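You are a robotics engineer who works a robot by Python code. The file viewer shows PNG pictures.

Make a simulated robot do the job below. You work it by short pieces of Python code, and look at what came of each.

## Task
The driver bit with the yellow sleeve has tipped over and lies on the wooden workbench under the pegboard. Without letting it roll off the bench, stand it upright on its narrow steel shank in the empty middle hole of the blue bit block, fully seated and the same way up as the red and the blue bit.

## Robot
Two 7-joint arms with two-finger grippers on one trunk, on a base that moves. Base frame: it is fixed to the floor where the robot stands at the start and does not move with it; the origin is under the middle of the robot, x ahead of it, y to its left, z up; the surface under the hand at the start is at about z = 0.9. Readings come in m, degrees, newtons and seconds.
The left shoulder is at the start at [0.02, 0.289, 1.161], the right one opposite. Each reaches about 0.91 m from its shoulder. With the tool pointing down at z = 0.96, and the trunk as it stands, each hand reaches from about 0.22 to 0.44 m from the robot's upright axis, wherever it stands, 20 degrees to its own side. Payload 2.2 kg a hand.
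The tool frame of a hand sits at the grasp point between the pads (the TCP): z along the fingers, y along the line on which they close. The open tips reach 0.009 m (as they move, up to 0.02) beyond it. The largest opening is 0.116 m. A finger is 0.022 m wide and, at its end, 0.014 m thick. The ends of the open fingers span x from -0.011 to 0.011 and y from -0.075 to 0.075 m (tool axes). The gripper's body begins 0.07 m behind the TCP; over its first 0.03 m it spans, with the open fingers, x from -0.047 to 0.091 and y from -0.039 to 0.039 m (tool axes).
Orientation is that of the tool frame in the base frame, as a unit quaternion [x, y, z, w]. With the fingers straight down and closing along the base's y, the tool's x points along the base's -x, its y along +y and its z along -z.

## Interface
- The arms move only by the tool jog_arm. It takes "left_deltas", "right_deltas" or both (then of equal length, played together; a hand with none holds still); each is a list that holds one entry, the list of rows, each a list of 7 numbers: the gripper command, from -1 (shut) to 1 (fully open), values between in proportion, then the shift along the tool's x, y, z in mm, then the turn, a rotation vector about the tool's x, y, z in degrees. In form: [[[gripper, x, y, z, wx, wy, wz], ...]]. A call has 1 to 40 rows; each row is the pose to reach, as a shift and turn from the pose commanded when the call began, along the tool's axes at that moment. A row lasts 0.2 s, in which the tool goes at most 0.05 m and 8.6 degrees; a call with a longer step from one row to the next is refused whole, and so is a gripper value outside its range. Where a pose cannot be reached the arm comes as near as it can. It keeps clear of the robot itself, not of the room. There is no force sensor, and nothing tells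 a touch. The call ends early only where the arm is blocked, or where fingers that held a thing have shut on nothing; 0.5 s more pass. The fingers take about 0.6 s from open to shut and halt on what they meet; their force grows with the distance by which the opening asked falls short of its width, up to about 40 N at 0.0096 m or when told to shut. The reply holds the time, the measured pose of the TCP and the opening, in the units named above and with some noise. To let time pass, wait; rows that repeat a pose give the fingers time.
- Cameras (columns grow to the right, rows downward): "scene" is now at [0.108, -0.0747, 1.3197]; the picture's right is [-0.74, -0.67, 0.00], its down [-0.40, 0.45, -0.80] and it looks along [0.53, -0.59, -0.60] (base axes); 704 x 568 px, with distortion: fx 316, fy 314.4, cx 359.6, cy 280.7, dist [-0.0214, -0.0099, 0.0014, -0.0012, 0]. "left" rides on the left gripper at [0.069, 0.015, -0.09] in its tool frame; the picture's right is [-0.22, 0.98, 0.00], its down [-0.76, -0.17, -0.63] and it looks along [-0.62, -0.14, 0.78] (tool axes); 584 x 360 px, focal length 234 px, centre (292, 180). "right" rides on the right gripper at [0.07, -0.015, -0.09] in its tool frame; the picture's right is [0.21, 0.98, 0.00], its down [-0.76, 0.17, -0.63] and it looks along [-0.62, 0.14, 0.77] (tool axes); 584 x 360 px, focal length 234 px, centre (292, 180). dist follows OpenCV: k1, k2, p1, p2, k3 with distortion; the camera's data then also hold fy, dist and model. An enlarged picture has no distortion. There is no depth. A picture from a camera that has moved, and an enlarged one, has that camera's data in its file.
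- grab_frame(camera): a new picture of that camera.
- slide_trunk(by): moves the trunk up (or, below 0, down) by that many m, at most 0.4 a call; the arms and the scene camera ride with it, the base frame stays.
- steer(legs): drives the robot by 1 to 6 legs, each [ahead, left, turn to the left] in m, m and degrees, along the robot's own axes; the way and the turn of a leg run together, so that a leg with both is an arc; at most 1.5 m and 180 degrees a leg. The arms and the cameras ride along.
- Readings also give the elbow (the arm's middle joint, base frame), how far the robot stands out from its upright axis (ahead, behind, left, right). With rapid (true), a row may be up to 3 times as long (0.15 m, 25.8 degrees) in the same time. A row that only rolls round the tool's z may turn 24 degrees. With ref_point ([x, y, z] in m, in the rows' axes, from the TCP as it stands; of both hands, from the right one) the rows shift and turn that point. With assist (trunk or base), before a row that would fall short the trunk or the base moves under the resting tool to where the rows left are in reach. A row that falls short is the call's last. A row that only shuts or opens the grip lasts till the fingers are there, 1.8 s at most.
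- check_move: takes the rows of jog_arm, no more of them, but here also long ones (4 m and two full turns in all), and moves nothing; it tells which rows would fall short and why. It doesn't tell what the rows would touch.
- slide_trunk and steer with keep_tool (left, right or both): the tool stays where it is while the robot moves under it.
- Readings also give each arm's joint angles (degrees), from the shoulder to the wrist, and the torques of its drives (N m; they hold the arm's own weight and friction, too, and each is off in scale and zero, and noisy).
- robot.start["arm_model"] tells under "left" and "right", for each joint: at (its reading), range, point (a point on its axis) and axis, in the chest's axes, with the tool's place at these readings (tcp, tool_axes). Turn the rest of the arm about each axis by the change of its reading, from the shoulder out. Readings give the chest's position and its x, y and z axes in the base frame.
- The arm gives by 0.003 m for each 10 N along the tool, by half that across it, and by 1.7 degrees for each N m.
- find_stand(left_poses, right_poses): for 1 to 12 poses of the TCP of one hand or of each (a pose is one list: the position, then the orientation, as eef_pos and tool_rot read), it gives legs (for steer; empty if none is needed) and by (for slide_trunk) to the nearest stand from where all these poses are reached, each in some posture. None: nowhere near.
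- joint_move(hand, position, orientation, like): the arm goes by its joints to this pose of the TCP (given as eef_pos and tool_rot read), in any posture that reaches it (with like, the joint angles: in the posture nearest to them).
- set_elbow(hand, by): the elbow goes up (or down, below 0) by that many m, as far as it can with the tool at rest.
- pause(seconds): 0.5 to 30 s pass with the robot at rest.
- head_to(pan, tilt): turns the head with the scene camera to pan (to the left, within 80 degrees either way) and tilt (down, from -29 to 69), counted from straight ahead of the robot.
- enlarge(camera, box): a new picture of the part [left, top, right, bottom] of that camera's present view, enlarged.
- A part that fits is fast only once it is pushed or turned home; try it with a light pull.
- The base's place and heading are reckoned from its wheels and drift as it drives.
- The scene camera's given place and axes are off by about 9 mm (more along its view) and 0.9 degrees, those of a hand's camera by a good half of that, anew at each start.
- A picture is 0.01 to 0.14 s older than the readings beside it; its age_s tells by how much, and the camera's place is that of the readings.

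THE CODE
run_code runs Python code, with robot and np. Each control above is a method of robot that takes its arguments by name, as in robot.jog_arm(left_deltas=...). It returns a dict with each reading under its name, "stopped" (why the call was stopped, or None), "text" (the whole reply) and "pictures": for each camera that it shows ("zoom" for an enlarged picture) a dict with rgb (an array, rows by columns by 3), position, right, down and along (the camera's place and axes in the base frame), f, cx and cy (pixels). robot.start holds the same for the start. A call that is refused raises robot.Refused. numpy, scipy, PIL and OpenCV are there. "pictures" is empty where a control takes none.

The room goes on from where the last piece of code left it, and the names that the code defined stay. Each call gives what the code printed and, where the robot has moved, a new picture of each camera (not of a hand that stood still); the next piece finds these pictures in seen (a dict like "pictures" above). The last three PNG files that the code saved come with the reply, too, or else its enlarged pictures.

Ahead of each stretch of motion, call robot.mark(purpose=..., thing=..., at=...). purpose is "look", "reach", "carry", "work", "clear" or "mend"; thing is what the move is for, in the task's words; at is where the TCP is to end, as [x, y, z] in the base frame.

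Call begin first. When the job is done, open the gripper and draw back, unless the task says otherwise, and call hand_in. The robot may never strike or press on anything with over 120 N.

Request:
begin()

```text
The code runs in /workdir/runs/start0.
t: 0.0
left_eef_pos: [0.464, -0.0948, 1.1949]
left_tool_rot: [0.0, 1.0, 0.001, -0.001]
left_finger_gap: 0.1145
left_joint angles: [120.6, -7.3, 87.5, 62.4, 119.9, 98.1, -108.8]
left_joint torques: [19.43, 6.41, 7.71, -5.67, 0.03, 0.26, -0.04]
left_elbow: [0.3267, 0.2133, 1.3407]
right_eef_pos: [0.337, -0.4314, 1.184]
right_tool_rot: [0.0, 1.0, 0.001, -0.001]
right_finger_gap: 0.1143
right_joint angles: [170.1, -16.3, -38.7, 118.0, 20.8, -65.7, -46.5]
right_joint torques: [10.95, -0.62, -3.56, -7.59, 0.0, 0.09, -0.02]
right_elbow: [0.1055, -0.2033, 1.5084]
trunk travel left (down, up): [-0.305, 0.185]
robot x, y, heading: [0.0016, 0.0029, -0.0]
stands out: [0.514, 0.274, 0.351, 0.506]
chest position: [0.0033, -0.0021, 1.1612]
chest axes: [[1.0, 0.0, -0.0035], [0.0, 1.0, 0.0019], [0.0035, -0.0019, 1.0]]
head pan, tilt: [-47.9, 36.9]
at 0 s; pictures: scene, right, left
```

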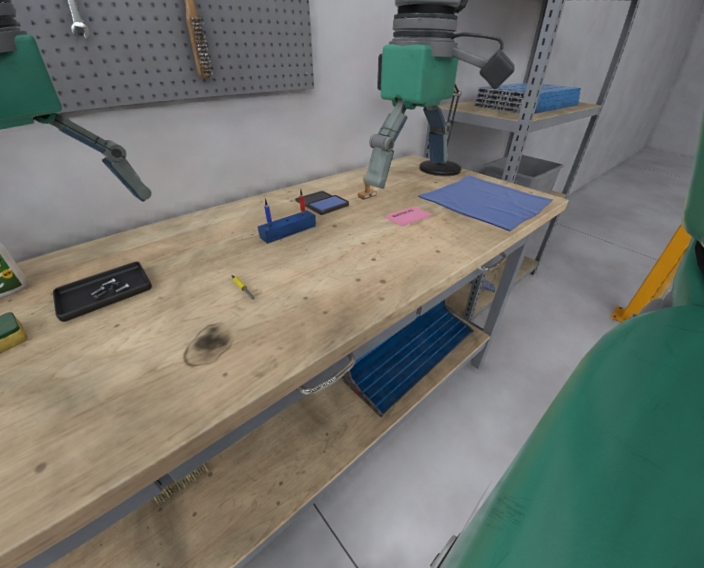

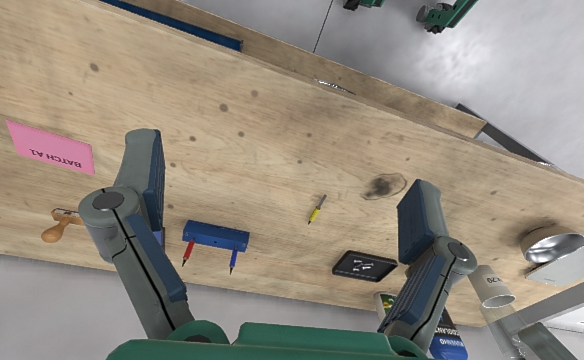

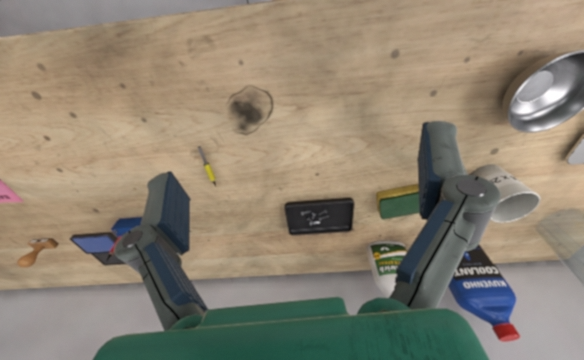

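```python
from PIL import Image
import json
print(robot.start.keys())
for k,v in robot.start['pictures'].items():
    print(k,{a:b for a,b in v.items() if a!='rgb'})
print(robot.start['arm_model'])
Z={}
Z['s1']=robot.enlarge(camera='scene',box=[215,185,335,305])['pictures']['zoom']
Z['r1']=robot.enlarge(camera='right',box=[165,200,265,290])['pictures']['zoom']
Z['r2']=robot.enlarge(camera='right',box=[280,175,350,245])['pictures']['zoom']
for k,v in Z.items():
    print(k,v['rgb'].shape,{a:b for a,b in v.items() if a!='rgb'})
```

```text
dict_keys(['stopped', 'text', 't', 'left_eef_pos', 'left_tool_rot', 'left_finger_gap', 'left_joint angles', 'left_joint torques', 'left_elbow', 'right_eef_pos', 'right_tool_rot', 'right_finger_gap', 'right_joint angles', 'right_joint torques', 'right_elbow', 'trunk travel left (down, up)', 'robot x, y, heading', 'stands out', 'chest position', 'chest axes', 'head pan, tilt', 'pictures', 'arm_model'])
scene {'position': array([ 0.108 , -0.0747,  1.3197]), 'right': array([-0.7425, -0.6699,  0.0013]), 'down': array([-0.4049,  0.4472, -0.7975]), 'along': array([ 0.5336, -0.5927, -0.6033]), 'f': 316.0, 'cx': 359.6, 'cy': 280.7, 'fy': 314.4, 'dist': array([-0.0214, -0.0099,  0.0014, -0.0012,  0.    ]), 'model': 'radial', 'age_s': 0.135}
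right {'position': array([ 0.2687, -0.4461,  1.2756]), 'right': array([-0.2144,  0.9767,  0.0027]), 'down': array([0.7585, 0.1647, 0.6305]), 'along': array([ 0.6154,  0.1373, -0.7761]), 'f': 233.8, 'cx': 292.0, 'cy': 180.0, 'age_s': 0.118}
left {'position': array([ 0.3977, -0.0804,  1.2859]), 'right': array([2.132e-01, 9.770e-01, 2.000e-04]), 'down': array([ 0.7576, -0.1654,  0.6314]), 'along': array([ 0.6168, -0.1345, -0.7755]), 'f': 233.8, 'cx': 292.0, 'cy': 180.0, 'age_s': 0.137}
{'left': {'at': [120.6, -7.26, 87.48, 62.4, 119.86, 98.13, -108.77], 'range': [[-66.0, 170.0], [-23.0, 147.0], [-147.0, 147.0], [2.0, 144.0], [-164.0, 164.0], [-115.0, 115.0], [-172.0, 172.0]], 'point': [[0.016, 0.2178, 0.0007], [0.016, 0.2908, 0.0005], [0.109, 0.2771, 0.056], [0.3235, 0.2141, 0.1824], [0.3826, 0.1243, 0.2137], [0.4554, -0.0896, 0.2471], [0.4558, -0.0898, 0.1921]], 'axis': [[0.0, -1.0, 0.0019], [-0.5121, 0.0016, 0.859], [-0.8521, 0.1254, -0.5082], [0.5163, 0.0421, -0.8554], [-0.3187, 0.9365, -0.1463], [0.9464, 0.3229, 0.0051], [-0.0064, 0.003, 1.0]], 'slides': [False, False, False, False, False, False, False], 'tcp': [0.4567, -0.0903, 0.0395], 'tool_axes': [[-1.0, -0.0011, -0.0064], [-0.0011, 1.0, -0.003], [0.0064, -0.003, -1.0]]}, 'right': {'at': [170.1, -16.26, -38.67, 117.99, 20.8, -65.66, -46.48], 'range': [[-66.0, 170.0], [-23.0, 147.0], [-147.0, 147.0], [2.0, 144.0], [-164.0, 164.0], [-115.0, 115.0], [-172.0, 172.0]], 'point': [[0.016, -0.2134, 0.0015], [0.016, -0.2864, 0.0016], [0.0336, -0.2556, 0.1049], [0.0998, -0.2026, 0.3472], [0.1837, -0.2748, 0.3302], [0.3276, -0.426, 0.2373], [0.3279, -0.4261, 0.1823]], 'axis': [[0.0, -1.0, 0.0019], [0.9857, -0.0003, -0.1684], [0.1617, 0.2818, 0.9458], [0.5791, 0.7489, -0.3221], [0.6297, -0.6619, -0.4066], [-0.7252, -0.6885, -0.0025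], [0.0059, -0.0026, -1.0]], 'slides': [False, False, False, False, False, False, False], 'tcp': [0.3288, -0.4265, 0.0297], 'tool_axes': [[-1.0, 0.0002, -0.0059], [0.0002, 1.0, -0.0026], [0.0059, -0.0026, -1.0]]}}
s1 (570, 704, 3) {'position': array([ 0.108 , -0.0747,  1.3197]), 'right': array([-0.7425, -0.6699,  0.0013]), 'down': array([-0.4049,  0.4472, -0.7975]), 'along': array([ 0.5336, -0.5927, -0.6033]), 'f': 1482.2, 'cx': 750.9, 'cy': 454.9, 'age_s': 0.135}
r1 (360, 584, 3) {'position': array([ 0.2687, -0.4461,  1.2756]), 'right': array([-0.2144,  0.9767,  0.0027]), 'down': array([0.7585, 0.1647, 0.6305]), 'along': array([ 0.6154,  0.1373, -0.7761]), 'f': 935.2, 'cx': 600.0, 'cy': -80.0, 'age_s': 0.118}
r2 (360, 584, 3) {'position': array([ 0.2687, -0.4461,  1.2756]), 'right': array([-0.2144,  0.9767,  0.0027]), 'down': array([0.7585, 0.1647, 0.6305]), 'along': array([ 0.6154,  0.1373, -0.7761]), 'f': 1202.4, 'cx': 173.7, 'cy': 25.7, 'age_s': 0.118}
at 0 s; pictures: 002_zoom.png, 003_zoom.png, 004_zoom.png
```

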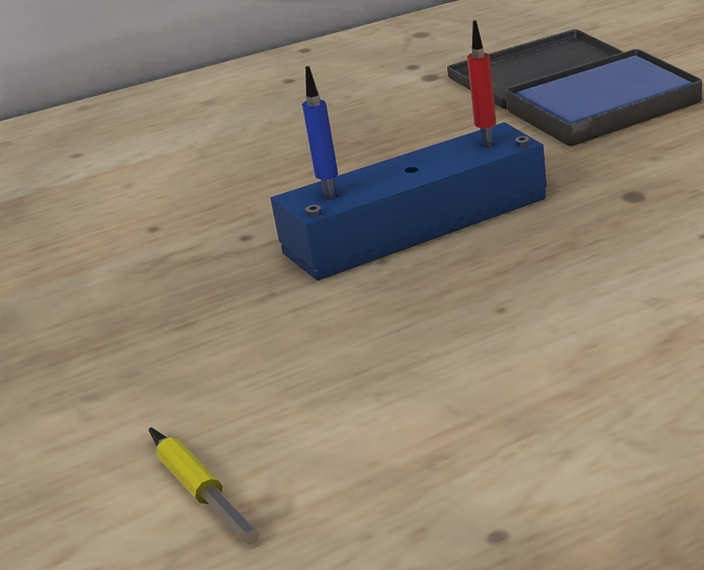

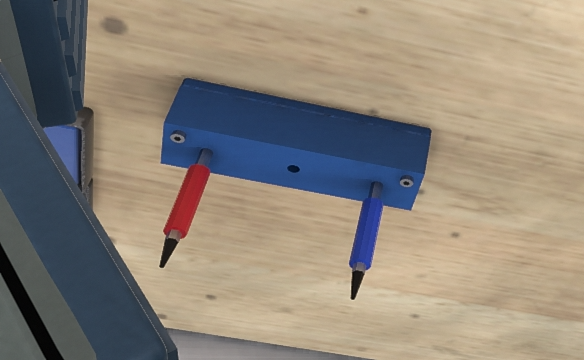

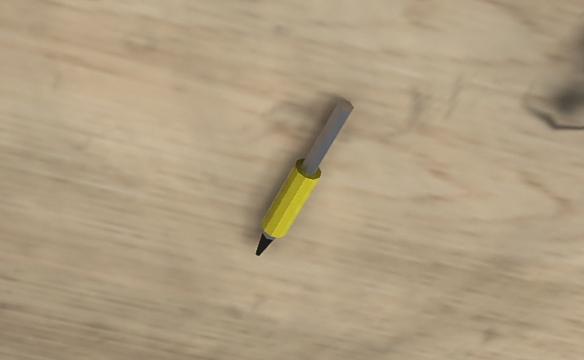

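```python
Z['l1']=robot.enlarge(camera='left',box=[165,135,262,195])['pictures']['zoom']
Z['s2']=robot.enlarge(camera='scene',box=[215,258,275,315])['pictures']['zoom']
Z['s3']=robot.enlarge(camera='scene',box=[250,185,325,250])['pictures']['zoom']
for k,v in Z.items():
    print(k,v['rgb'].shape,{a:b for a,b in v.items() if a in('f','cx','cy')})
```

```text
s1 (570, 704, 3) {'f': 1482.2, 'cx': 750.9, 'cy': 454.9}
r1 (360, 584, 3) {'f': 935.2, 'cx': 600.0, 'cy': -80.0}
r2 (360, 584, 3) {'f': 1202.4, 'cx': 173.7, 'cy': 25.7}
l1 (360, 584, 3) {'f': 1402.8, 'cx': 763.0, 'cy': 270.0}
s2 (570, 704, 3) {'f': 3130.0, 'cx': 1489.7, 'cy': 227.7}
s3 (570, 704, 3) {'f': 2729.7, 'cx': 976.9, 'cy': 836.1}
at 0 s; pictures: 005_zoom.png, 006_zoom.png, 007_zoom.png
```

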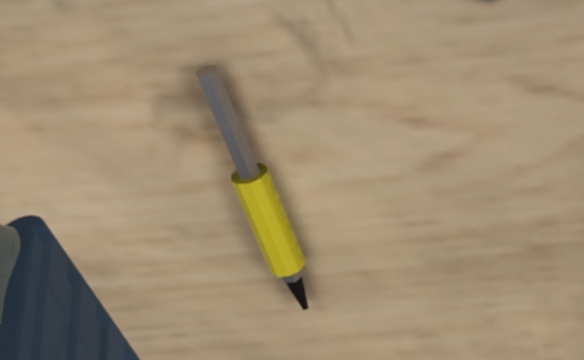

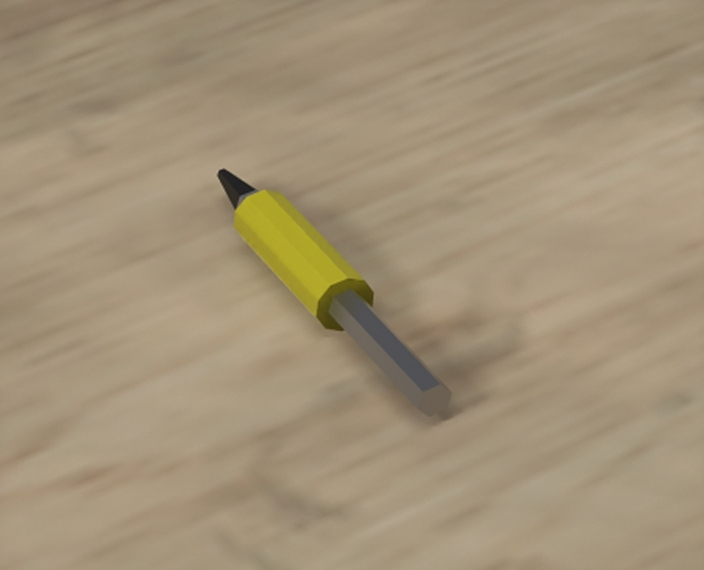

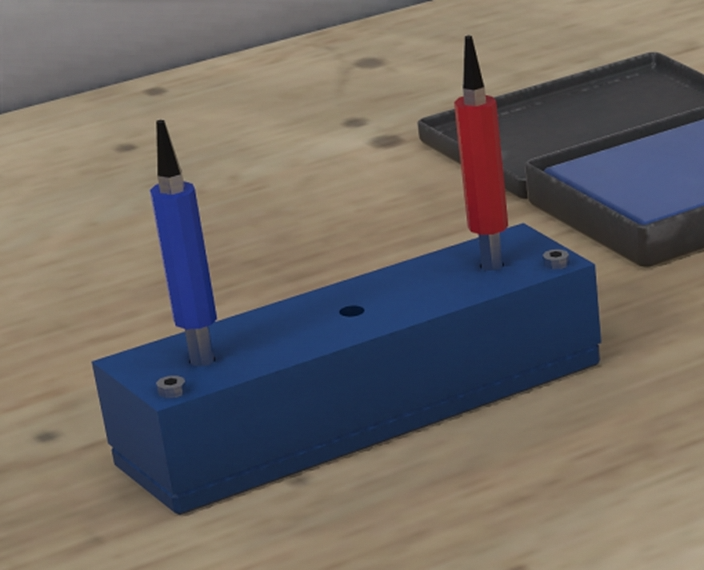

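```python
from scipy.spatial.transform import Rotation as Rot
np.set_printoptions(precision=4,suppress=True,linewidth=150)
def ray(p,uv):
    d=p['along']+p['right']*(uv[0]-p['cx'])/p['f']+p['down']*(uv[1]-p['cy'])/p.get('fy',p['f'])
    return np.array(p['position']),d/np.linalg.norm(d)
def tri(obs):
    A=np.zeros((3,3));b=np.zeros(3);rs=[]
    for p,uv in obs:
        o,d=ray(p,uv);M=np.eye(3)-np.outer(d,d);A+=M;b+=M@o;rs.append((o,M))
    x=np.linalg.solve(A,b)
    return x,np.array([np.linalg.norm(M@(x-o)) for o,M in rs])
def onz(p,uv,z):
    o,d=ray(p,uv);return o+d*(z-o[2])/d[2]
def proj(p,X):
    d=np.array(X)-p['position'];z=d@p['along']
    return np.array([p['cx']+p['f']*(d@p['right'])/z,p['cy']+p.get('fy',p['f'])*(d@p['down'])/z])
F={
'tip':[('s2',(221,172)),('r2',(258,254)),('l1',(306,308))],
'end':[('s2',(435,400)),('r2',(345,105)),('l1',(206,72))],
'slv_lo':[('s2',(345,304)),('r2',(308,169)),('l1',(249,173))],
'hole':[('s3',(351.5,311)),('r1',(293,169))],
'bluetip':[('s3',(161,121)),('r1',(353,299))],
'redtip':[('s3',(468,37)),('r1',(162,267))],
'bluebase':[('s3',(202,361)),('r1',(377,185))],
'redbase':[('s3',(491,265)),('r1',(206,152))],
'scrB':[('s3',(170,382)),('r1',(406.5,182))],
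'scrR':[('s3',(555,256)),('r1',(177.5,138))],
'cornerBfb':[('s3',(180,514)),('r1',(431,128))],
'cornerRfb':[('s3',(599,362)),('r1',(185,78))],
}
P={}
for k,o in F.items():
    P[k],r=tri([(Z[a],uv) for a,uv in o]);print(k,P[k],r)
for k in ['tip','end','slv_lo']:
    print(k,[onz(Z[a],uv,0.906) for a,uv in F[k]])
```

```text
tip [ 0.6884 -0.3088  0.9064] [0.0079 0.0037 0.0057]
end [ 0.589  -0.298   0.9058] [0.0067 0.0032 0.0047]
slv_lo [ 0.6285 -0.3022  0.9062] [0.0071 0.0035 0.0052]
hole [ 0.7752 -0.5249  0.9318] [0.0032 0.0032]
bluetip [ 0.78   -0.4737  1.0077] [0.0038 0.0038]
redtip [ 0.7656 -0.5743  1.0084] [0.0032 0.0032]
bluebase [ 0.7824 -0.4739  0.9311] [0.0034 0.0034]
redbase [ 0.7685 -0.5756  0.932 ] [0.003 0.003]
scrB [ 0.7719 -0.4562  0.9342] [0.0039 0.0039]
scrR [ 0.7534 -0.5899  0.9352] [0.0027 0.0027]
cornerBfb [ 0.7652 -0.447   0.896 ] [0.0035 0.0035]
cornerRfb [ 0.7455 -0.5976  0.8974] [0.0025 0.0025]
tip [array([ 0.6986, -0.3056,  0.906 ]), array([ 0.688 , -0.3126,  0.906 ]), array([ 0.6821, -0.3094,  0.906 ])]
end [array([ 0.5944, -0.2934,  0.906 ]), array([ 0.5883, -0.3015,  0.906 ]), array([ 0.5845, -0.2997,  0.906 ])]
slv_lo [array([ 0.6359, -0.2983,  0.906 ]), array([ 0.6284, -0.3058,  0.906 ]), array([ 0.6232, -0.3035,  0.906 ])]
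at 0 s; pictures: none, as the robot has not moved
```

```python
S=robot.start['pictures']
print('edge',[onz(S['right'],uv,0.897) for uv in [(95,0),(240,53),(400,115),(584,178)]],[onz(S['left'],uv,0.897) for uv in [(0,37),(250,4)]])
print('wheel',[onz(S['right'],uv,0.05) for uv in [(430,30),(350,8),(420,15)]])
print('shelf',[onz(S['right'],uv,0.25) for uv in [(195,5),(485,122)]])
Z['f1']=robot.enlarge(camera='right',box=[330,165,490,285])['pictures']['zoom']
Z['f2']=robot.enlarge(camera='scene',box=[340,0,540,200])['pictures']['zoom']
Z['f3']=robot.enlarge(camera='right',box=[290,0,584,180])['pictures']['zoom']
def toolR(az,th_deg):
    pass
a=(P['tip']-P['end']);a[2]=0;a/=np.linalg.norm(a);print(a,np.degrees(np.arctan2(a[1],a[0])))
up=np.array([0,0,1.])
def Rgrasp(a,th):
    t=np.radians(th);z=-up*np.cos(t)-a*np.sin(t);x=-a*np.cos(t)+up*np.sin(t)
    return np.column_stack([x,np.cross(z,x),z])
def Rins(az,th):
    t=np.radians(th);h=np.array([np.cos(np.radians(az)),np.sin(np.radians(az)),0])
    z=h*np.cos(t)-up*np.sin(t);x=-up*np.cos(t)-h*np.sin(t)
    return np.column_stack([x,np.cross(z,x),z])
def pose(p,R): return [float(v) for v in list(p)+list(Rot.from_matrix(R).as_quat())]
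for th in [30,35,40,45]:
    g=np.array([0.65,-0.305,0.92]);h=np.array([0.77,-0.525,0.97])
    r=robot.find_stand(right_poses=[pose(g,Rgrasp(a,th)),pose(g+[0,0,.08],Rgrasp(a,th)),pose(h,Rins(-5,th)),pose(h+[0,0,.05],Rins(-5,th))])
    print(th,r['text'])
```

```text
edge [array([ 0.3322, -0.6895,  0.897 ]), array([ 0.3536, -0.5034,  0.897 ]), array([ 0.3904, -0.2299,  0.897 ]), array([0.4347, 0.2135, 0.897 ])] [array([ 0.3599, -0.5   ,  0.897 ]), array([ 0.4002, -0.1381,  0.897 ])]
wheel [array([0.271 , 0.1861, 0.05  ]), array([ 0.2729, -0.1905,  0.05  ]), array([0.2312, 0.1124, 0.05  ])]
shelf [array([ 0.3809, -0.7673,  0.25  ]), array([0.5446, 0.5491, 0.25  ])]
[ 0.9941 -0.1087  0.    ] -6.238317531026443
30 legs: [[0.15, 0.0, 0.0], [0.0, 0.0, 15.0]]
by: 0.0
35 legs: [[0.15, 0.0, 0.0], [0.0, 0.0, 15.0]]
by: 0.0
40 legs: [[0.15, 0.0, 0.0], [0.0, 0.0, 15.0]]
by: 0.0
45 legs: [[0.15, 0.0, 0.0], [0.0, 0.0, 15.0]]
by: 0.0
at 0 s; pictures: scene, 008_zoom.png, 009_zoom.png, 010_zoom.png
```

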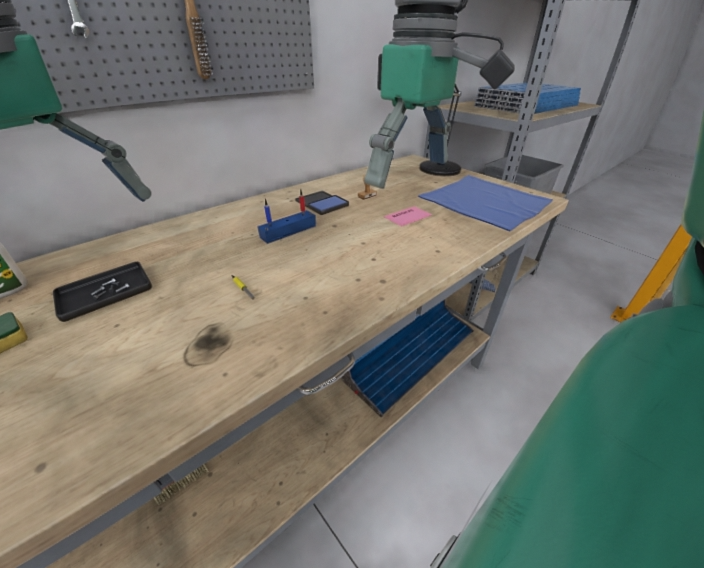

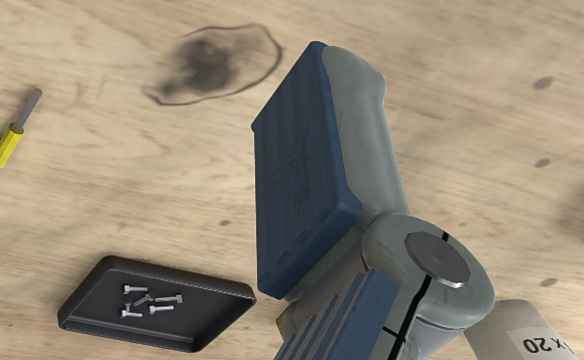

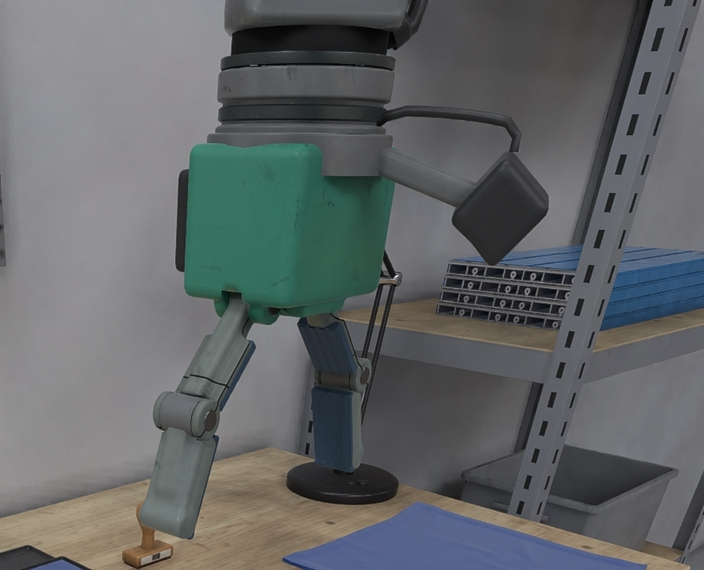

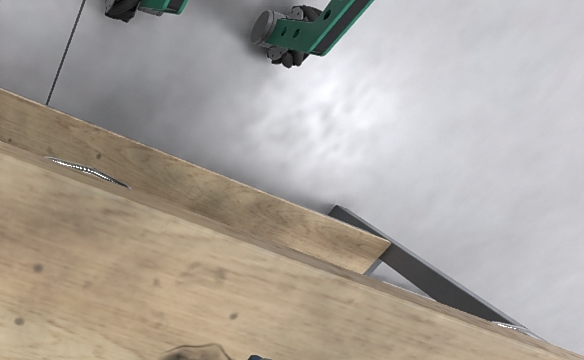

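```python
from scipy.optimize import least_squares
AM=robot.start['arm_model']
def fk(q,hand='right'):
    m=AM[hand];R=np.eye(3);t=np.zeros(3);pts=[]
    for i in range(7):
        p=np.array(m['point'][i]);ax=np.array(m['axis'][i]);ax=ax/np.linalg.norm(ax)
        pts.append(R@p+t)
        Ri=Rot.from_rotvec(ax*np.radians(q[i]-m['at'][i])).as_matrix()
        t=R@(p-Ri@p)+t;R=R@Ri
    return R@np.array(m['tcp'])+t,R@np.array(m['tool_axes']).T,np.array(pts)
def Rz(d): return Rot.from_euler('z',d,degrees=True).as_matrix()
def ik(p,R,stand,q0,hand='right',w=2e-5):
    Rc=Rz(stand[2]);c=np.array([stand[0],stand[1],1.1612+stand[3]])+Rc@np.array([0.0017,-0.005,0])
    pc=Rc.T@(p-c);Rt=Rc.T@R;rg=np.array(AM[hand]['range'])
    def f(q):
        x,Rq,_=fk(q,hand)
        return np.r_[x-pc,0.2*Rot.from_matrix(Rq@Rt.T).as_rotvec(),w*(q-q0)]
    s=least_squares(f,np.clip(q0,rg[:,0]+3.1,rg[:,1]-3.1),bounds=(rg[:,0]+3,rg[:,1]-3),x_scale=50)
    pts=fk(s.x,hand)[2]@Rc.T+c
    return s.x,np.linalg.norm(s.fun[:6]),pts
q0=np.array(robot.start['right_joint angles'])
print('leg',onz(Z['f3'],(335,206),0.0))
for stand in [(0.10,0,0,0),(0.12,0,0,0),(0.12,-0.1,0,0),(0.11,-0.1,15,0),(0.10,-0.15,10,0),(0.13,-0.1,-7,0)]:
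  for th in [30,40]:
    g=np.array([0.65,-0.305,0.92]);h=np.array([0.77,-0.525,0.97])
    q,e,pts=ik(g,Rgrasp(a,th),stand,q0)
    q2,e2,pts2=ik(h,Rins(-5,th),stand,q)
    print(stand,th,q.round(0),round(e,4),pts[3].round(2),'|',q2.round(0),round(e2,4),pts2[3].round(2))
```

```text
leg [0.5485 0.5688 0.    ]
(0.1, 0, 0, 0) 30 [109. -12. -28.  59.  30. -88. -12.] 0.0 [ 0.47 -0.23  1.25] | [129.  38.   3.  93. -16.  23. -19.] 0.0 [ 0.36 -0.51  1.32]
(0.1, 0, 0, 0) 40 [ 101.   -8.  -29.   45.   28. -103.   -8.] 0.0 [ 0.48 -0.25  1.21] | [130.  35.   2.  89.  -4.   9. -27.] 0.0 [ 0.37 -0.5   1.33]
(0.12, 0, 0, 0) 30 [112. -13. -28.  67.  30. -84. -14.] 0.0 [ 0.48 -0.22  1.27] | [132.  39.   1.  97. -16.  25. -20.] 0.0 [ 0.37 -0.52  1.33]
(0.12, 0, 0, 0) 40 [105. -11. -28.  55.  28. -98. -11.] 0.0 [ 0.49 -0.24  1.23] | [133.  36.  -0.  93.  -5.  11. -27.] 0.0 [ 0.37 -0.5   1.34]
(0.12, -0.1, 0, 0) 30 [113. -20. -21.  65.  31. -84.  -4.] 0.0 [ 0.47 -0.28  1.27] | [130.  17.  -4. 105. -10.  35.  -4.] 0.0 [ 0.42 -0.5   1.37]
(0.12, -0.1, 0, 0) 40 [105. -18. -25.  53.  32. -99.  -2.] 0.0 [ 0.48 -0.29  1.23] | [133.  19.  -2. 101.  -3.  19. -12.] 0.0 [ 0.41 -0.51  1.37]
(0.11, -0.1, 15, 0) 30 [119. -11. -28.  85.  35. -76. -12.] 0.0 [ 0.5  -0.24  1.31] | [142.  34. -19. 117. -12.  42. -10.] 0.0 [ 0.45 -0.53  1.38]
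(0.11, -0.1, 15, 0) 40 [114.  -9. -28.  76.  32. -88. -10.] 0.0 [ 0.52 -0.25  1.28] | [146.  33. -19. 114.  -5.  26. -15.] 0.0 [ 0.44 -0.53  1.4 ]
(0.1, -0.15, 10, 0) 30 [115. -18. -25.  73.  36. -82.  -4.] 0.0 [ 0.47 -0.28  1.29] | [134.  16. -13. 113.  -6.  41.   0.] 0.0 [ 0.45 -0.49  1.38]
(0.1, -0.15, 10, 0) 40 [109. -14. -25.  63.  35. -94.  -1.] 0.0 [ 0.49 -0.3   1.25] | [137.  19. -11. 110.  -1.  25.  -7.] 0.0 [ 0.44 -0.51  1.39]
(0.13, -0.1, -7, 0) 30 [111. -20. -10.  56.  21. -87.   3.] 0.0 [ 0.46 -0.31  1.26] | [127.  10.   0.  99. -10.  32.  -2.] 0.0 [ 0.41 -0.49  1.36]
(0.13, -0.1, -7, 0) 40 [ 101.  -20.  -19.   40.   27. -104.    3.] 0.0 [ 0.47 -0.32  1.2 ] | [129.  12.   3.  96.  -4.  16.  -9.] 0.0 [ 0.4  -0.5   1.36]
at 0 s; pictures: none, as the robot has not moved
```

```python
def zoom(cam,c,k=6):
    W,H=(704,568) if cam=='scene' else (584,360)
    w,h=W/k,H/k
    x0=min(max(c[0]-w/2,0),W-w);y0=min(max(c[1]-h/2,0),H-h)
    r=robot.enlarge(camera=cam,box=[int(round(x0)),int(round(y0)),int(round(x0))+int(w),int(round(y0))+int(round(h))])
    p=r['pictures']['zoom'];p['rd']={k:v for k,v in r.items() if k!='pictures'}
    return p
Z['pA']=zoom('right',(415,197));Z['pB']=zoom('right',(150,150))
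for k in['pA','pB']: print({a_:b for a_,b in Z[k].items() if a_ in('f','cx','cy','rd')})
for stand in [(0.08,0.007,10,0),(0.09,0.007,10,0),(0.08,-0.03,12,0)]:
    th=35
    q,e,pts=ik(g,Rgrasp(a,th),stand,q0)
    q1,e1,_=ik(g+[0,0,.08],Rgrasp(a,th),stand,q)
    q2,e2,pts2=ik(h,Rins(-6,th),stand,q)
    print(stand,th,q.round(0),round(e,4),pts[3].round(2),'|',q1.round(0),round(e1,4),'|',q2.round(0),round(e2,4),pts2[3].round(2))
```

```text
{'f': 1402.8, 'cx': -443.0, 'cy': 78.0, 'rd': {'stopped': None, 'text': '6.00 times; it has an f, cx and cy of its own', '6.00 times; it has an f, cx and cy of its own': ''}}
{'f': 1402.8, 'cx': 1147.0, 'cy': 360.0, 'rd': {'stopped': None, 'text': '6.00 times; it has an f, cx and cy of its own', '6.00 times; it has an f, cx and cy of its own': ''}}
(0.08, 0.007, 10, 0) 35 [110.  -2. -32.  64.  28. -89. -14.] 0.0 [ 0.5  -0.22  1.26] | [117.  -3. -33.  66.  26. -95. -15.] 0.0 | [141.  47. -10.  96. -10.  18. -26.] 0.0 [ 0.37 -0.51  1.34]
(0.09, 0.007, 10, 0) 35 [111.  -3. -31.  68.  28. -87. -15.] 0.0 [ 0.5  -0.21  1.27] | [119.  -4. -33.  69.  26. -94. -15.] 0.0 | [143.  47. -12.  99. -11.  19. -26.] 0.0 [ 0.37 -0.51  1.34]
(0.08, -0.03, 12, 0) 35 [111.  -4. -31.  68.  29. -87. -13.] 0.0 [ 0.5  -0.23  1.27] | [119.  -5. -32.  70.  27. -94. -13.] 0.0 | [142.  42. -14. 102. -10.  23. -20.] 0.0 [ 0.39 -0.52  1.35]
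at 0 s; pictures: 016_zoom.png, 017_zoom.png
```

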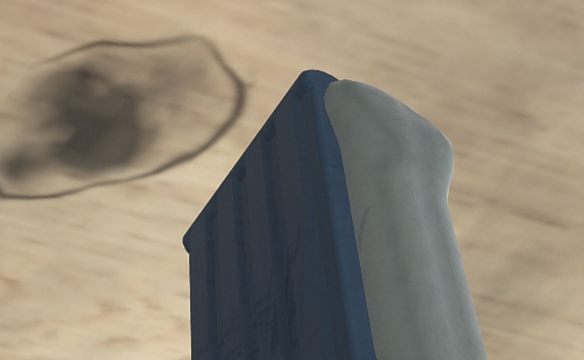

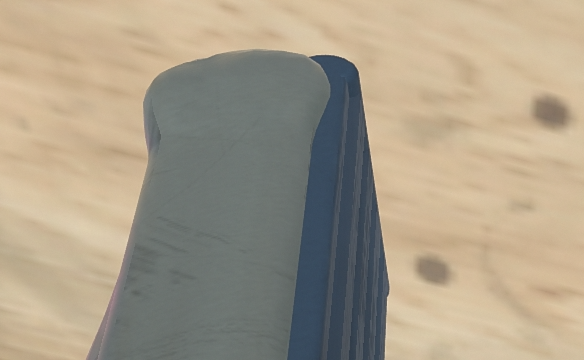

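```python
def tool(r,hand='right'): return np.array(r[hand+'_eef_pos']),Rot.from_quat(r[hand+'_tool_rot']).as_matrix()
p0,R0=tool(robot.start)
c=S['right']
camT=R0.T@(c['position']-p0);camR=R0.T@np.column_stack([c['right'],c['down'],c['along']])
print(camT,camR)
for k,s in [('pA',1),('pB',-1)]:
    for x in [0.011,-0.011]:
        print(k,x,proj(Z[k],p0+R0@np.array([x,s*0.0572,0.009])))
robot.mark(purpose='reach',thing='driver bit with the yellow sleeve',at=[0.655,-0.305,0.92])
r=robot.steer(legs=[[0.08,-0.01,10]])
print(r['text'])
```

```text
[ 0.0685 -0.0145 -0.0915] [[ 0.2144 -0.7572 -0.617 ]
 [ 0.9767  0.166   0.1357]
 [-0.0003 -0.6317  0.7751]]
pA 0.011 [214.4327 -13.7255]
pA -0.011 [100.7261 166.3786]
pB 0.011 [442.1798   7.4284]
pB -0.011 [466.5292 239.8478]
t: 1.7
left_eef_pos: [0.5545, -0.0167, 1.1948]
left_tool_rot: [-0.087, 0.996, 0.002, -0.002]
left_finger_gap: 0.1145
left_joint angles: [120.6, -7.4, 87.5, 62.2, 119.9, 98.3, -108.8]
left_joint torques: [19.27, 7.42, 7.01, -5.75, -0.12, 0.02, -0.07]
left_elbow: [0.3706, 0.2638, 1.3416]
right_eef_pos: [0.4862, -0.3692, 1.185]
right_tool_rot: [-0.087, 0.996, 0.001, -0.002]
right_finger_gap: 0.1143
right_joint angles: [170.1, -16.2, -38.7, 117.9, 20.8, -65.8, -46.5]
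right_joint torques: [10.95, -0.24, -3.46, -7.45, 0.08, 0.18, 0.0]
right_elbow: [0.2207, -0.1883, 1.5064]
trunk travel left (down, up): [-0.305, 0.185]
robot x, y, heading: [0.0827, -0.0026, 9.9]
stands out: [0.514, 0.312, 0.351, 0.506]
chest position: [0.0852, -0.0052, 1.1606]
chest axes: [[0.985, 0.1728, -0.003], [-0.1728, 0.985, 0.0018], [0.0032, -0.0012, 1.0]]
head pan, tilt: [-47.9, 36.9]
at 2 s; pictures: scene, right, left
```

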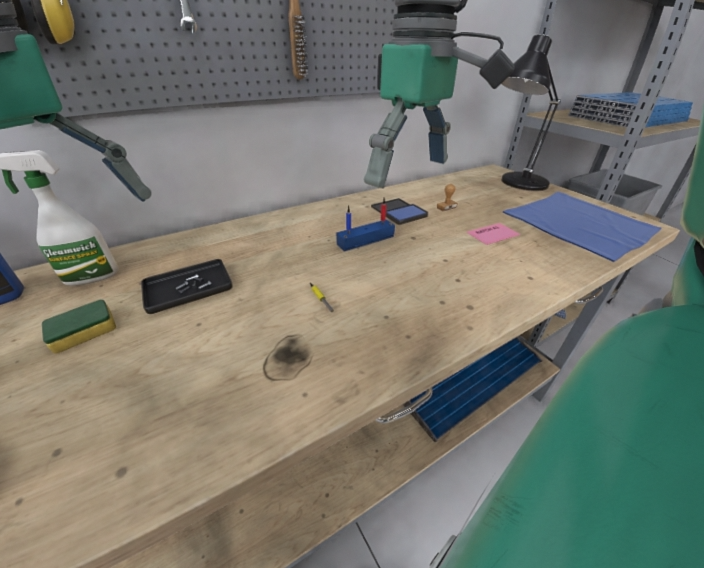

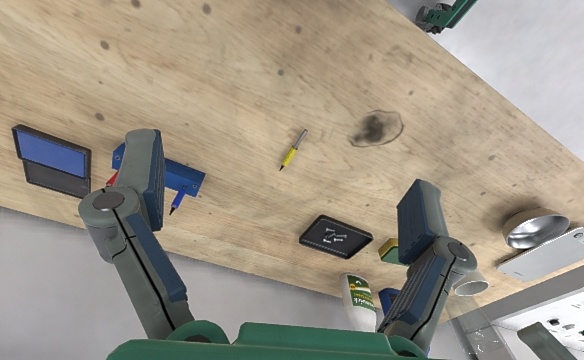

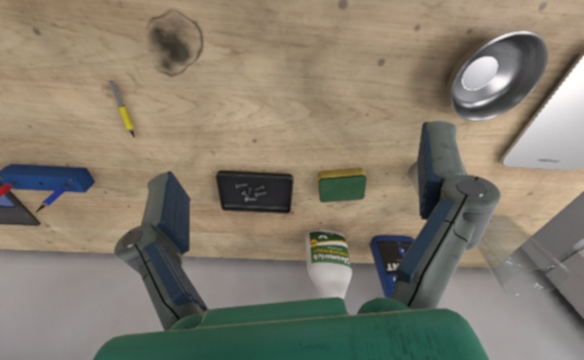

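```python
RD={0:robot.start,1:r};S1=dict(seen)
Z['r_1']=zoom('right',(294,150));Z['s_1']=zoom('scene',(321,297));Z['l_1']=zoom('left',(122,108))
```

```text
at 2 s; pictures: 020_zoom.png, 021_zoom.png, 022_zoom.png
```

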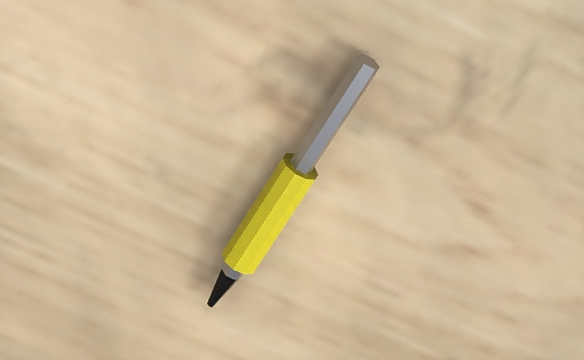

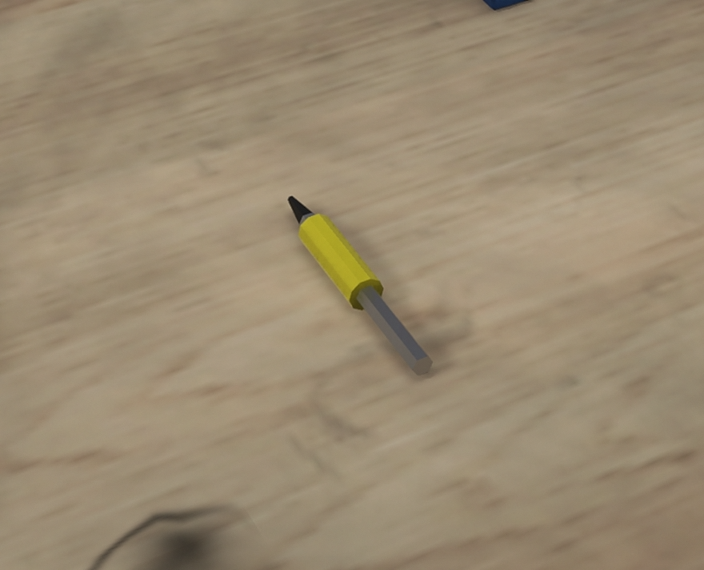

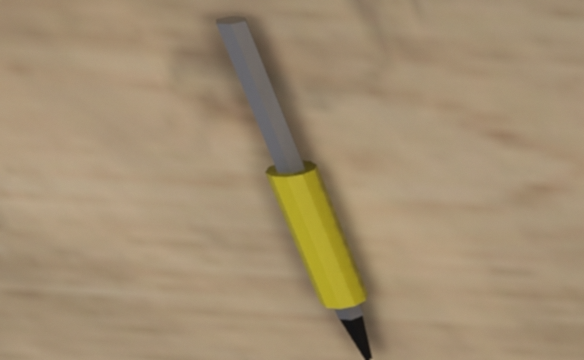

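```python
Z['rb_1']=zoom('right',(160,180),5);Z['sb_1']=zoom('scene',(366,225));Z['lb_1']=zoom('left',(48,187))
```

```text
at 2 s; pictures: 023_zoom.png, 024_zoom.png, 025_zoom.png
```

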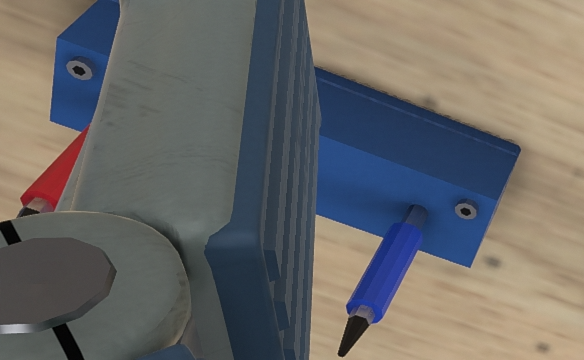

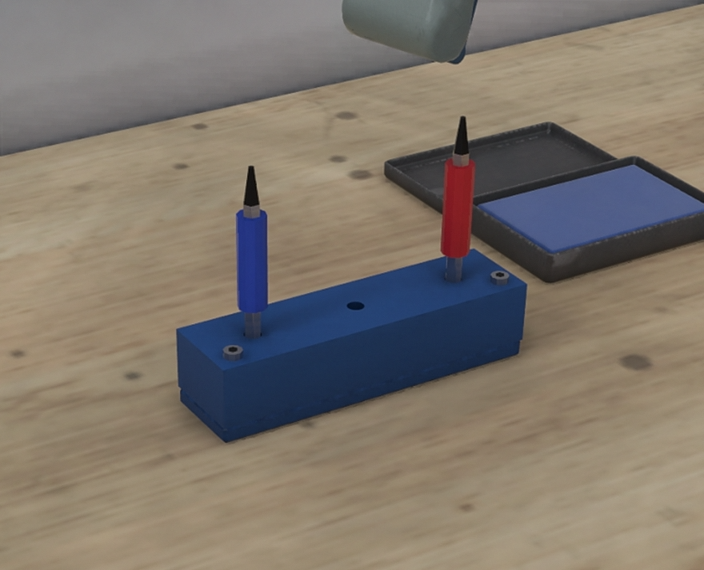

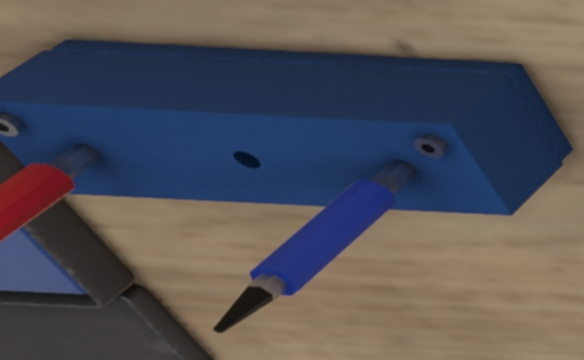

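```python
add={
'tip':[('r_1',(210,305.5)),('s_1',(291,198)),('l_1',(369,359.5))],
'end':[('r_1',(369.5,62)),('s_1',(422,366)),('l_1',(231,20))],
'slv_lo':[('r_1',(301,165.5)),('s_1',(366.5,294)),('l_1',(291.5,169))],
'hole':[('sb_1',(355.3,305.8)),('lb_1',(246.7,159.7))],
'bluetip':[('sb_1',(251,166.5)),('lb_1',(217,330)),('rb_1',(341.5,354.5))],
'redtip':[('sb_1',(463,117))],
'bluebase':[('sb_1',(253,333)),('lb_1',(402,169)),('rb_1',(418,212))],
'redbase':[('sb_1',(453.3,278.5)),('lb_1',(87,152))],
'scrB':[('sb_1',(232.5,349.5)),('lb_1',(428.5,147)),('rb_1',(465.5,211))],
'scrR':[('sb_1',(500,275)),('lb_1',(3,126.5)),('rb_1',(78.5,70))],
'cornerBfb':[('sb_1',(227,442)),('lb_1',(522,64)),('rb_1',(521,147))],
'cornerRfb':[('sb_1',(520,353)),('lb_1',(67,40))],
}
for k,v in add.items(): F[k]+=v
VIEW={}  # zoom -> (camera, epoch)
for k in ['s1','s2','s3']:VIEW[k]=('scene',0)
for k in ['r1','r2']:VIEW[k]=('right',0)
VIEW['l1']=('left',0)
for k,c_ in [('r_1','right'),('rb_1','right'),('s_1','scene'),('sb_1','scene'),('l_1','left'),('lb_1','left')]:VIEW[k]=(c_,1)
def Rm(p): return np.column_stack([p['right'],p['down'],p['along']])
def corr(p,m,v=np.zeros(6),b=None):
    R=Rm(p);o=p['position']+R@m[:3]+v[:3];R=Rot.from_rotvec(v[3:]).as_matrix()@R@Rot.from_rotvec(m[3:]).as_matrix()
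    if b is not None:
        Rb=Rz(np.degrees(b[2]));o=Rb@o+[b[0],b[1],0];R=Rb@R
    q=dict(p);q.update(position=o,right=R[:,0],down=R[:,1],along=R[:,2]);return q
def BA(extra=None,verbose=True):
    global MNT,PV,B0,P
    cams=['scene','right','left'];eps=sorted(set(VIEW.values()));names=list(F)
    for k in names:
        if k not in P: P[k]=tri([(Z[z],uv) for z,uv in F[k]])[0]
    def un(x):
        M={c:x[6*i:6*i+6] for i,c in enumerate(cams)};b=x[18:21];n=21
        V={e:x[n+6*i:n+6*i+6] for i,e in enumerate(eps)};n+=6*len(eps)
        return M,b,V,{k:x[n+3*i:n+3*i+3] for i,k in enumerate(names)}
    def f(x):
        M,b,V,Q=un(x);r=[]
        C={z:corr(Z[z],M[c],V[(c,e)],b if e==0 else None) for z,(c,e) in VIEW.items()}
        for k in names:
            for z,uv in F[k]: r+=list((proj(C[z],Q[k])-uv)/1.2)
        for c in cams:
            s=1 if c=='scene' else 0.6
            r+=list(M[c]/(s*np.array([.005,.005,.008,.009,.009,.009])))
        r+=list(b/[.003,.003,.005])
        for e in eps: r+=list(V[e]/np.array([.0005]*3+[.0015]*3))
        if extra: r+=list(extra(M,Q))
        return np.array(r)
    x0=np.r_[np.zeros(21+6*len(eps)),np.concatenate([P[k] for k in names])]
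    s=least_squares(f,x0,x_scale=1e-3,loss='soft_l1',f_scale=2)
    MNT,B0,PV,Q=un(s.x);P.update(Q)
    sd=np.sqrt(np.diag(np.linalg.inv(s.jac.T@s.jac)));Ms,_,_,Qs=un(sd)
    if verbose:
        print('cost',s.cost,len(s.fun)-len(s.x),'base',B0)
        for c in cams: print(c,MNT[c],Ms[c])
        for k in names:
            if not k.startswith('_'): print(k,P[k],Qs[k])
    return s
s=BA()
a=(P['tip']-P['end']);print(a,np.linalg.norm(a));a[2]=0;a/=np.linalg.norm(a);print(np.degrees(np.arctan2(a[1],a[0])))
```

```text
cost 14.776142372918411 80 base [-0.0019  0.0012 -0.0013]
scene [ 0.0025 -0.0008  0.0197 -0.0009  0.0028 -0.0109] [0.0028 0.003  0.0042 0.0043 0.0038 0.0039]
right [ 0.0005 -0.0014  0.      0.0006  0.0025 -0.0002] [0.0028 0.0024 0.0035 0.0036 0.0045 0.0037]
left [ 0.0013  0.0013 -0.0031 -0.0033 -0.0021  0.0013] [0.0027 0.0024 0.0034 0.0042 0.0041 0.0037]
tip [ 0.6826 -0.3113  0.9063] [0.0042 0.003  0.0051]
end [ 0.583  -0.3001  0.9065] [0.0034 0.0029 0.0049]
slv_lo [ 0.6227 -0.3046  0.9064] [0.0037 0.0029 0.005 ]
hole [ 0.7596 -0.522   0.9343] [0.0052 0.0049 0.0053]
bluetip [ 0.7648 -0.472   1.0078] [0.005  0.0043 0.0045]
redtip [ 0.7537 -0.5715  1.0075] [0.0054 0.0054 0.0047]
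bluebase [ 0.7649 -0.4721  0.9349] [0.0052 0.0044 0.0052]
redbase [ 0.7539 -0.5717  0.9344] [0.0053 0.0055 0.0054]
scrB [ 0.7548 -0.4547  0.9375] [0.005  0.0042 0.0051]
scrR [ 0.7407 -0.5867  0.9367] [0.0052 0.0057 0.0054]
cornerBfb [ 0.7487 -0.446   0.9002] [0.005  0.0042 0.0055]
cornerRfb [ 0.7324 -0.5941  0.8998] [0.0052 0.0058 0.0058]
[ 0.0996 -0.0113 -0.0003] 0.1002511874556289
-6.449268601615189
at 2 s; pictures: none, as the robot has not moved
```

```python
TH=35
def ease(n):
    t=np.arange(1,n+1)/n;return 0.5-0.5*np.cos(np.pi*t)
def rows_path(p0,R0,poses,grips):
    return [[float(g)]+[float(v) for v in 1000*R0.T@(p-p0)]+[float(v) for v in Rot.from_matrix(R0.T@R).as_rotvec(degrees=True)] for (p,R),g in zip(poses,grips)]
def rows_to(p0,R0,p1,R1,n,g0,g1):
    w=Rot.from_matrix(R0.T@R1).as_rotvec();s=ease(n)
    return rows_path(p0,R0,[(p0+(p1-p0)*u,R0@Rot.from_rotvec(w*u).as_matrix()) for u in s],g0+(g1-g0)*s)
def show(r):
    for k in ['t','stopped','right_eef_pos','right_tool_rot','right_finger_gap','right_joint angles','right_joint torques','right_elbow','chest position','robot x, y, heading']: print(k,r.get(k))
G=P['end']+a*0.060
Rg=Rgrasp(a,TH);gp=np.array([-0.006,0,0.016])
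pg=G-Rg@gp;print(pg)
p1,R1=tool(RD[1])
rows=rows_to(p1,R1,pg+[0,0,0.05],Rg,12,1,-0.35)
ck=robot.check_move(right_deltas=[rows]);print(ck['text'])
```

```text
[ 0.6468 -0.3073  0.9231]
every row is in reach
at 2 s; pictures: scene
```

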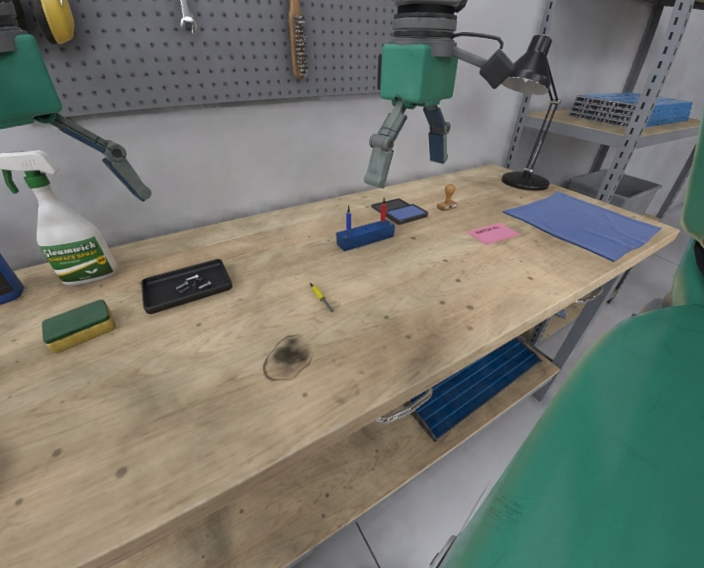

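```python
robot.mark(purpose='reach',thing='driver bit with the yellow sleeve',at=[float(v) for v in pg])
r=robot.jog_arm(right_deltas=[rows]);RD[2]=r;show(r)
print(pg+[0,0,.05],Rot.from_matrix(Rg).as_quat())
```

```text
t 5.8
stopped None
right_eef_pos [0.6467, -0.307, 0.9761]
right_tool_rot [0.054, 0.952, 0.016, -0.301]
right_finger_gap 0.0355
right_joint angles [117.8, -3.9, -31.3, 69.7, 25.5, -91.5, -14.0]
right_joint torques [24.38, -1.11, -4.52, -5.93, -0.18, -0.59, 0.0]
right_elbow [0.4788, -0.2191, 1.3102]
chest position [0.087, -0.006, 1.1606]
robot x, y, heading [0.0827, -0.0025, 9.8]
[ 0.6468 -0.3073  0.9731] [ 0.0536  0.9522  0.0169 -0.3002]
at 6 s; pictures: scene, right
```

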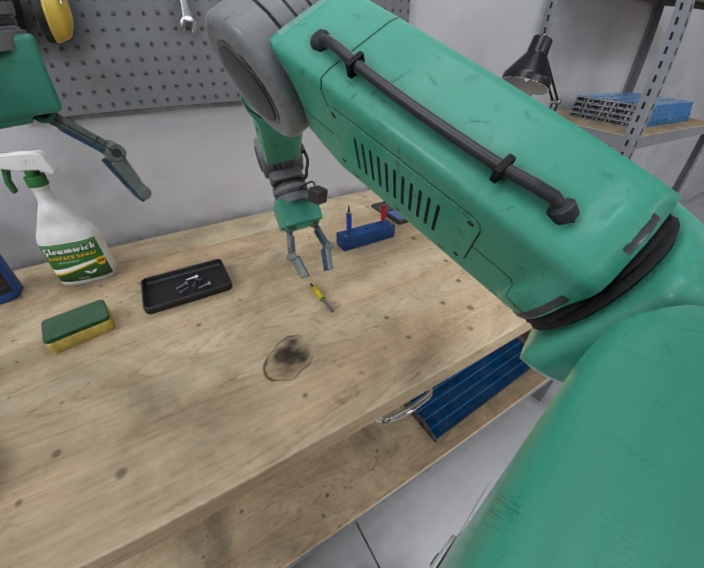

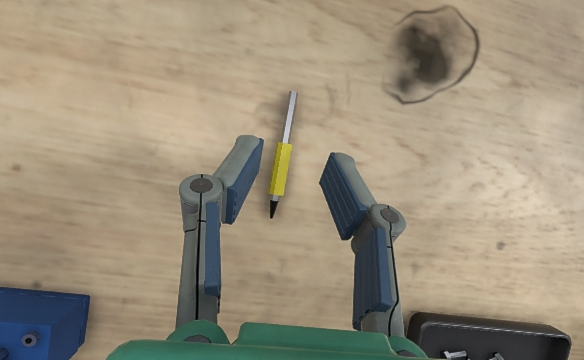

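```python
S2=dict(seen)
Z['fL2']=zoom('right',(235,180),3.3);Z['fR2']=zoom('right',(355,197),3.3);Z['sf2']=zoom('scene',(312,266))
```

```text
at 6 s; pictures: 030_zoom.png, 031_zoom.png, 032_zoom.png
```

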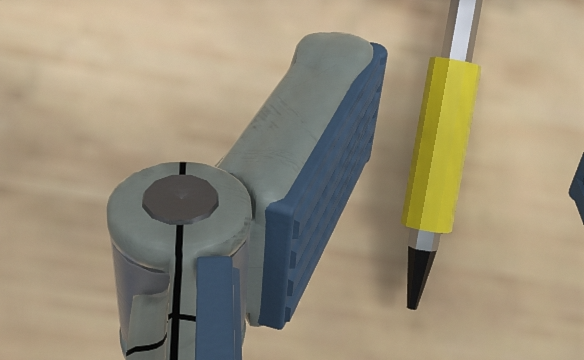

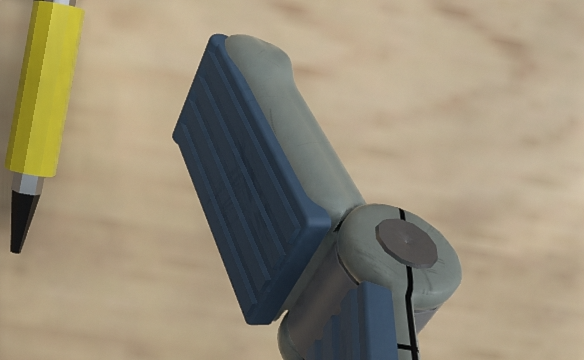

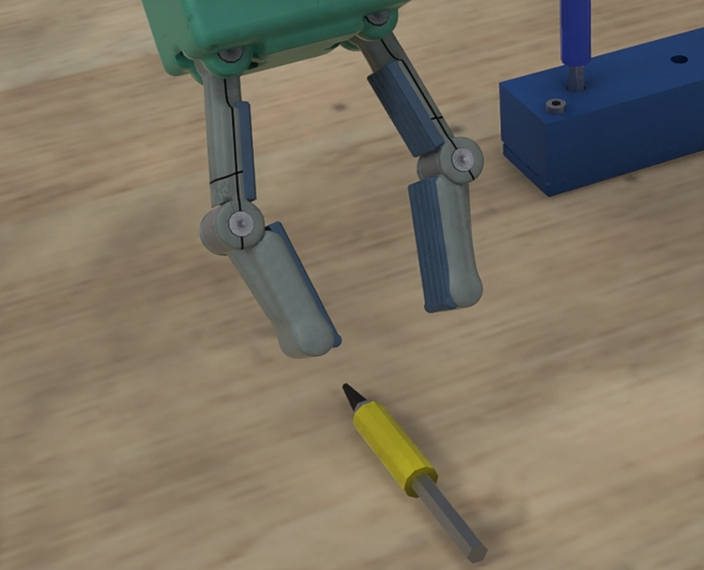

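```python
Z['r_2']=zoom('right',(285,155),2.5);Z['rb_2']=zoom('right',(50,320),4);Z['l_2']=zoom('left',(100,140),2.5)
```

```text
at 6 s; pictures: 033_zoom.png, 034_zoom.png, 035_zoom.png
```

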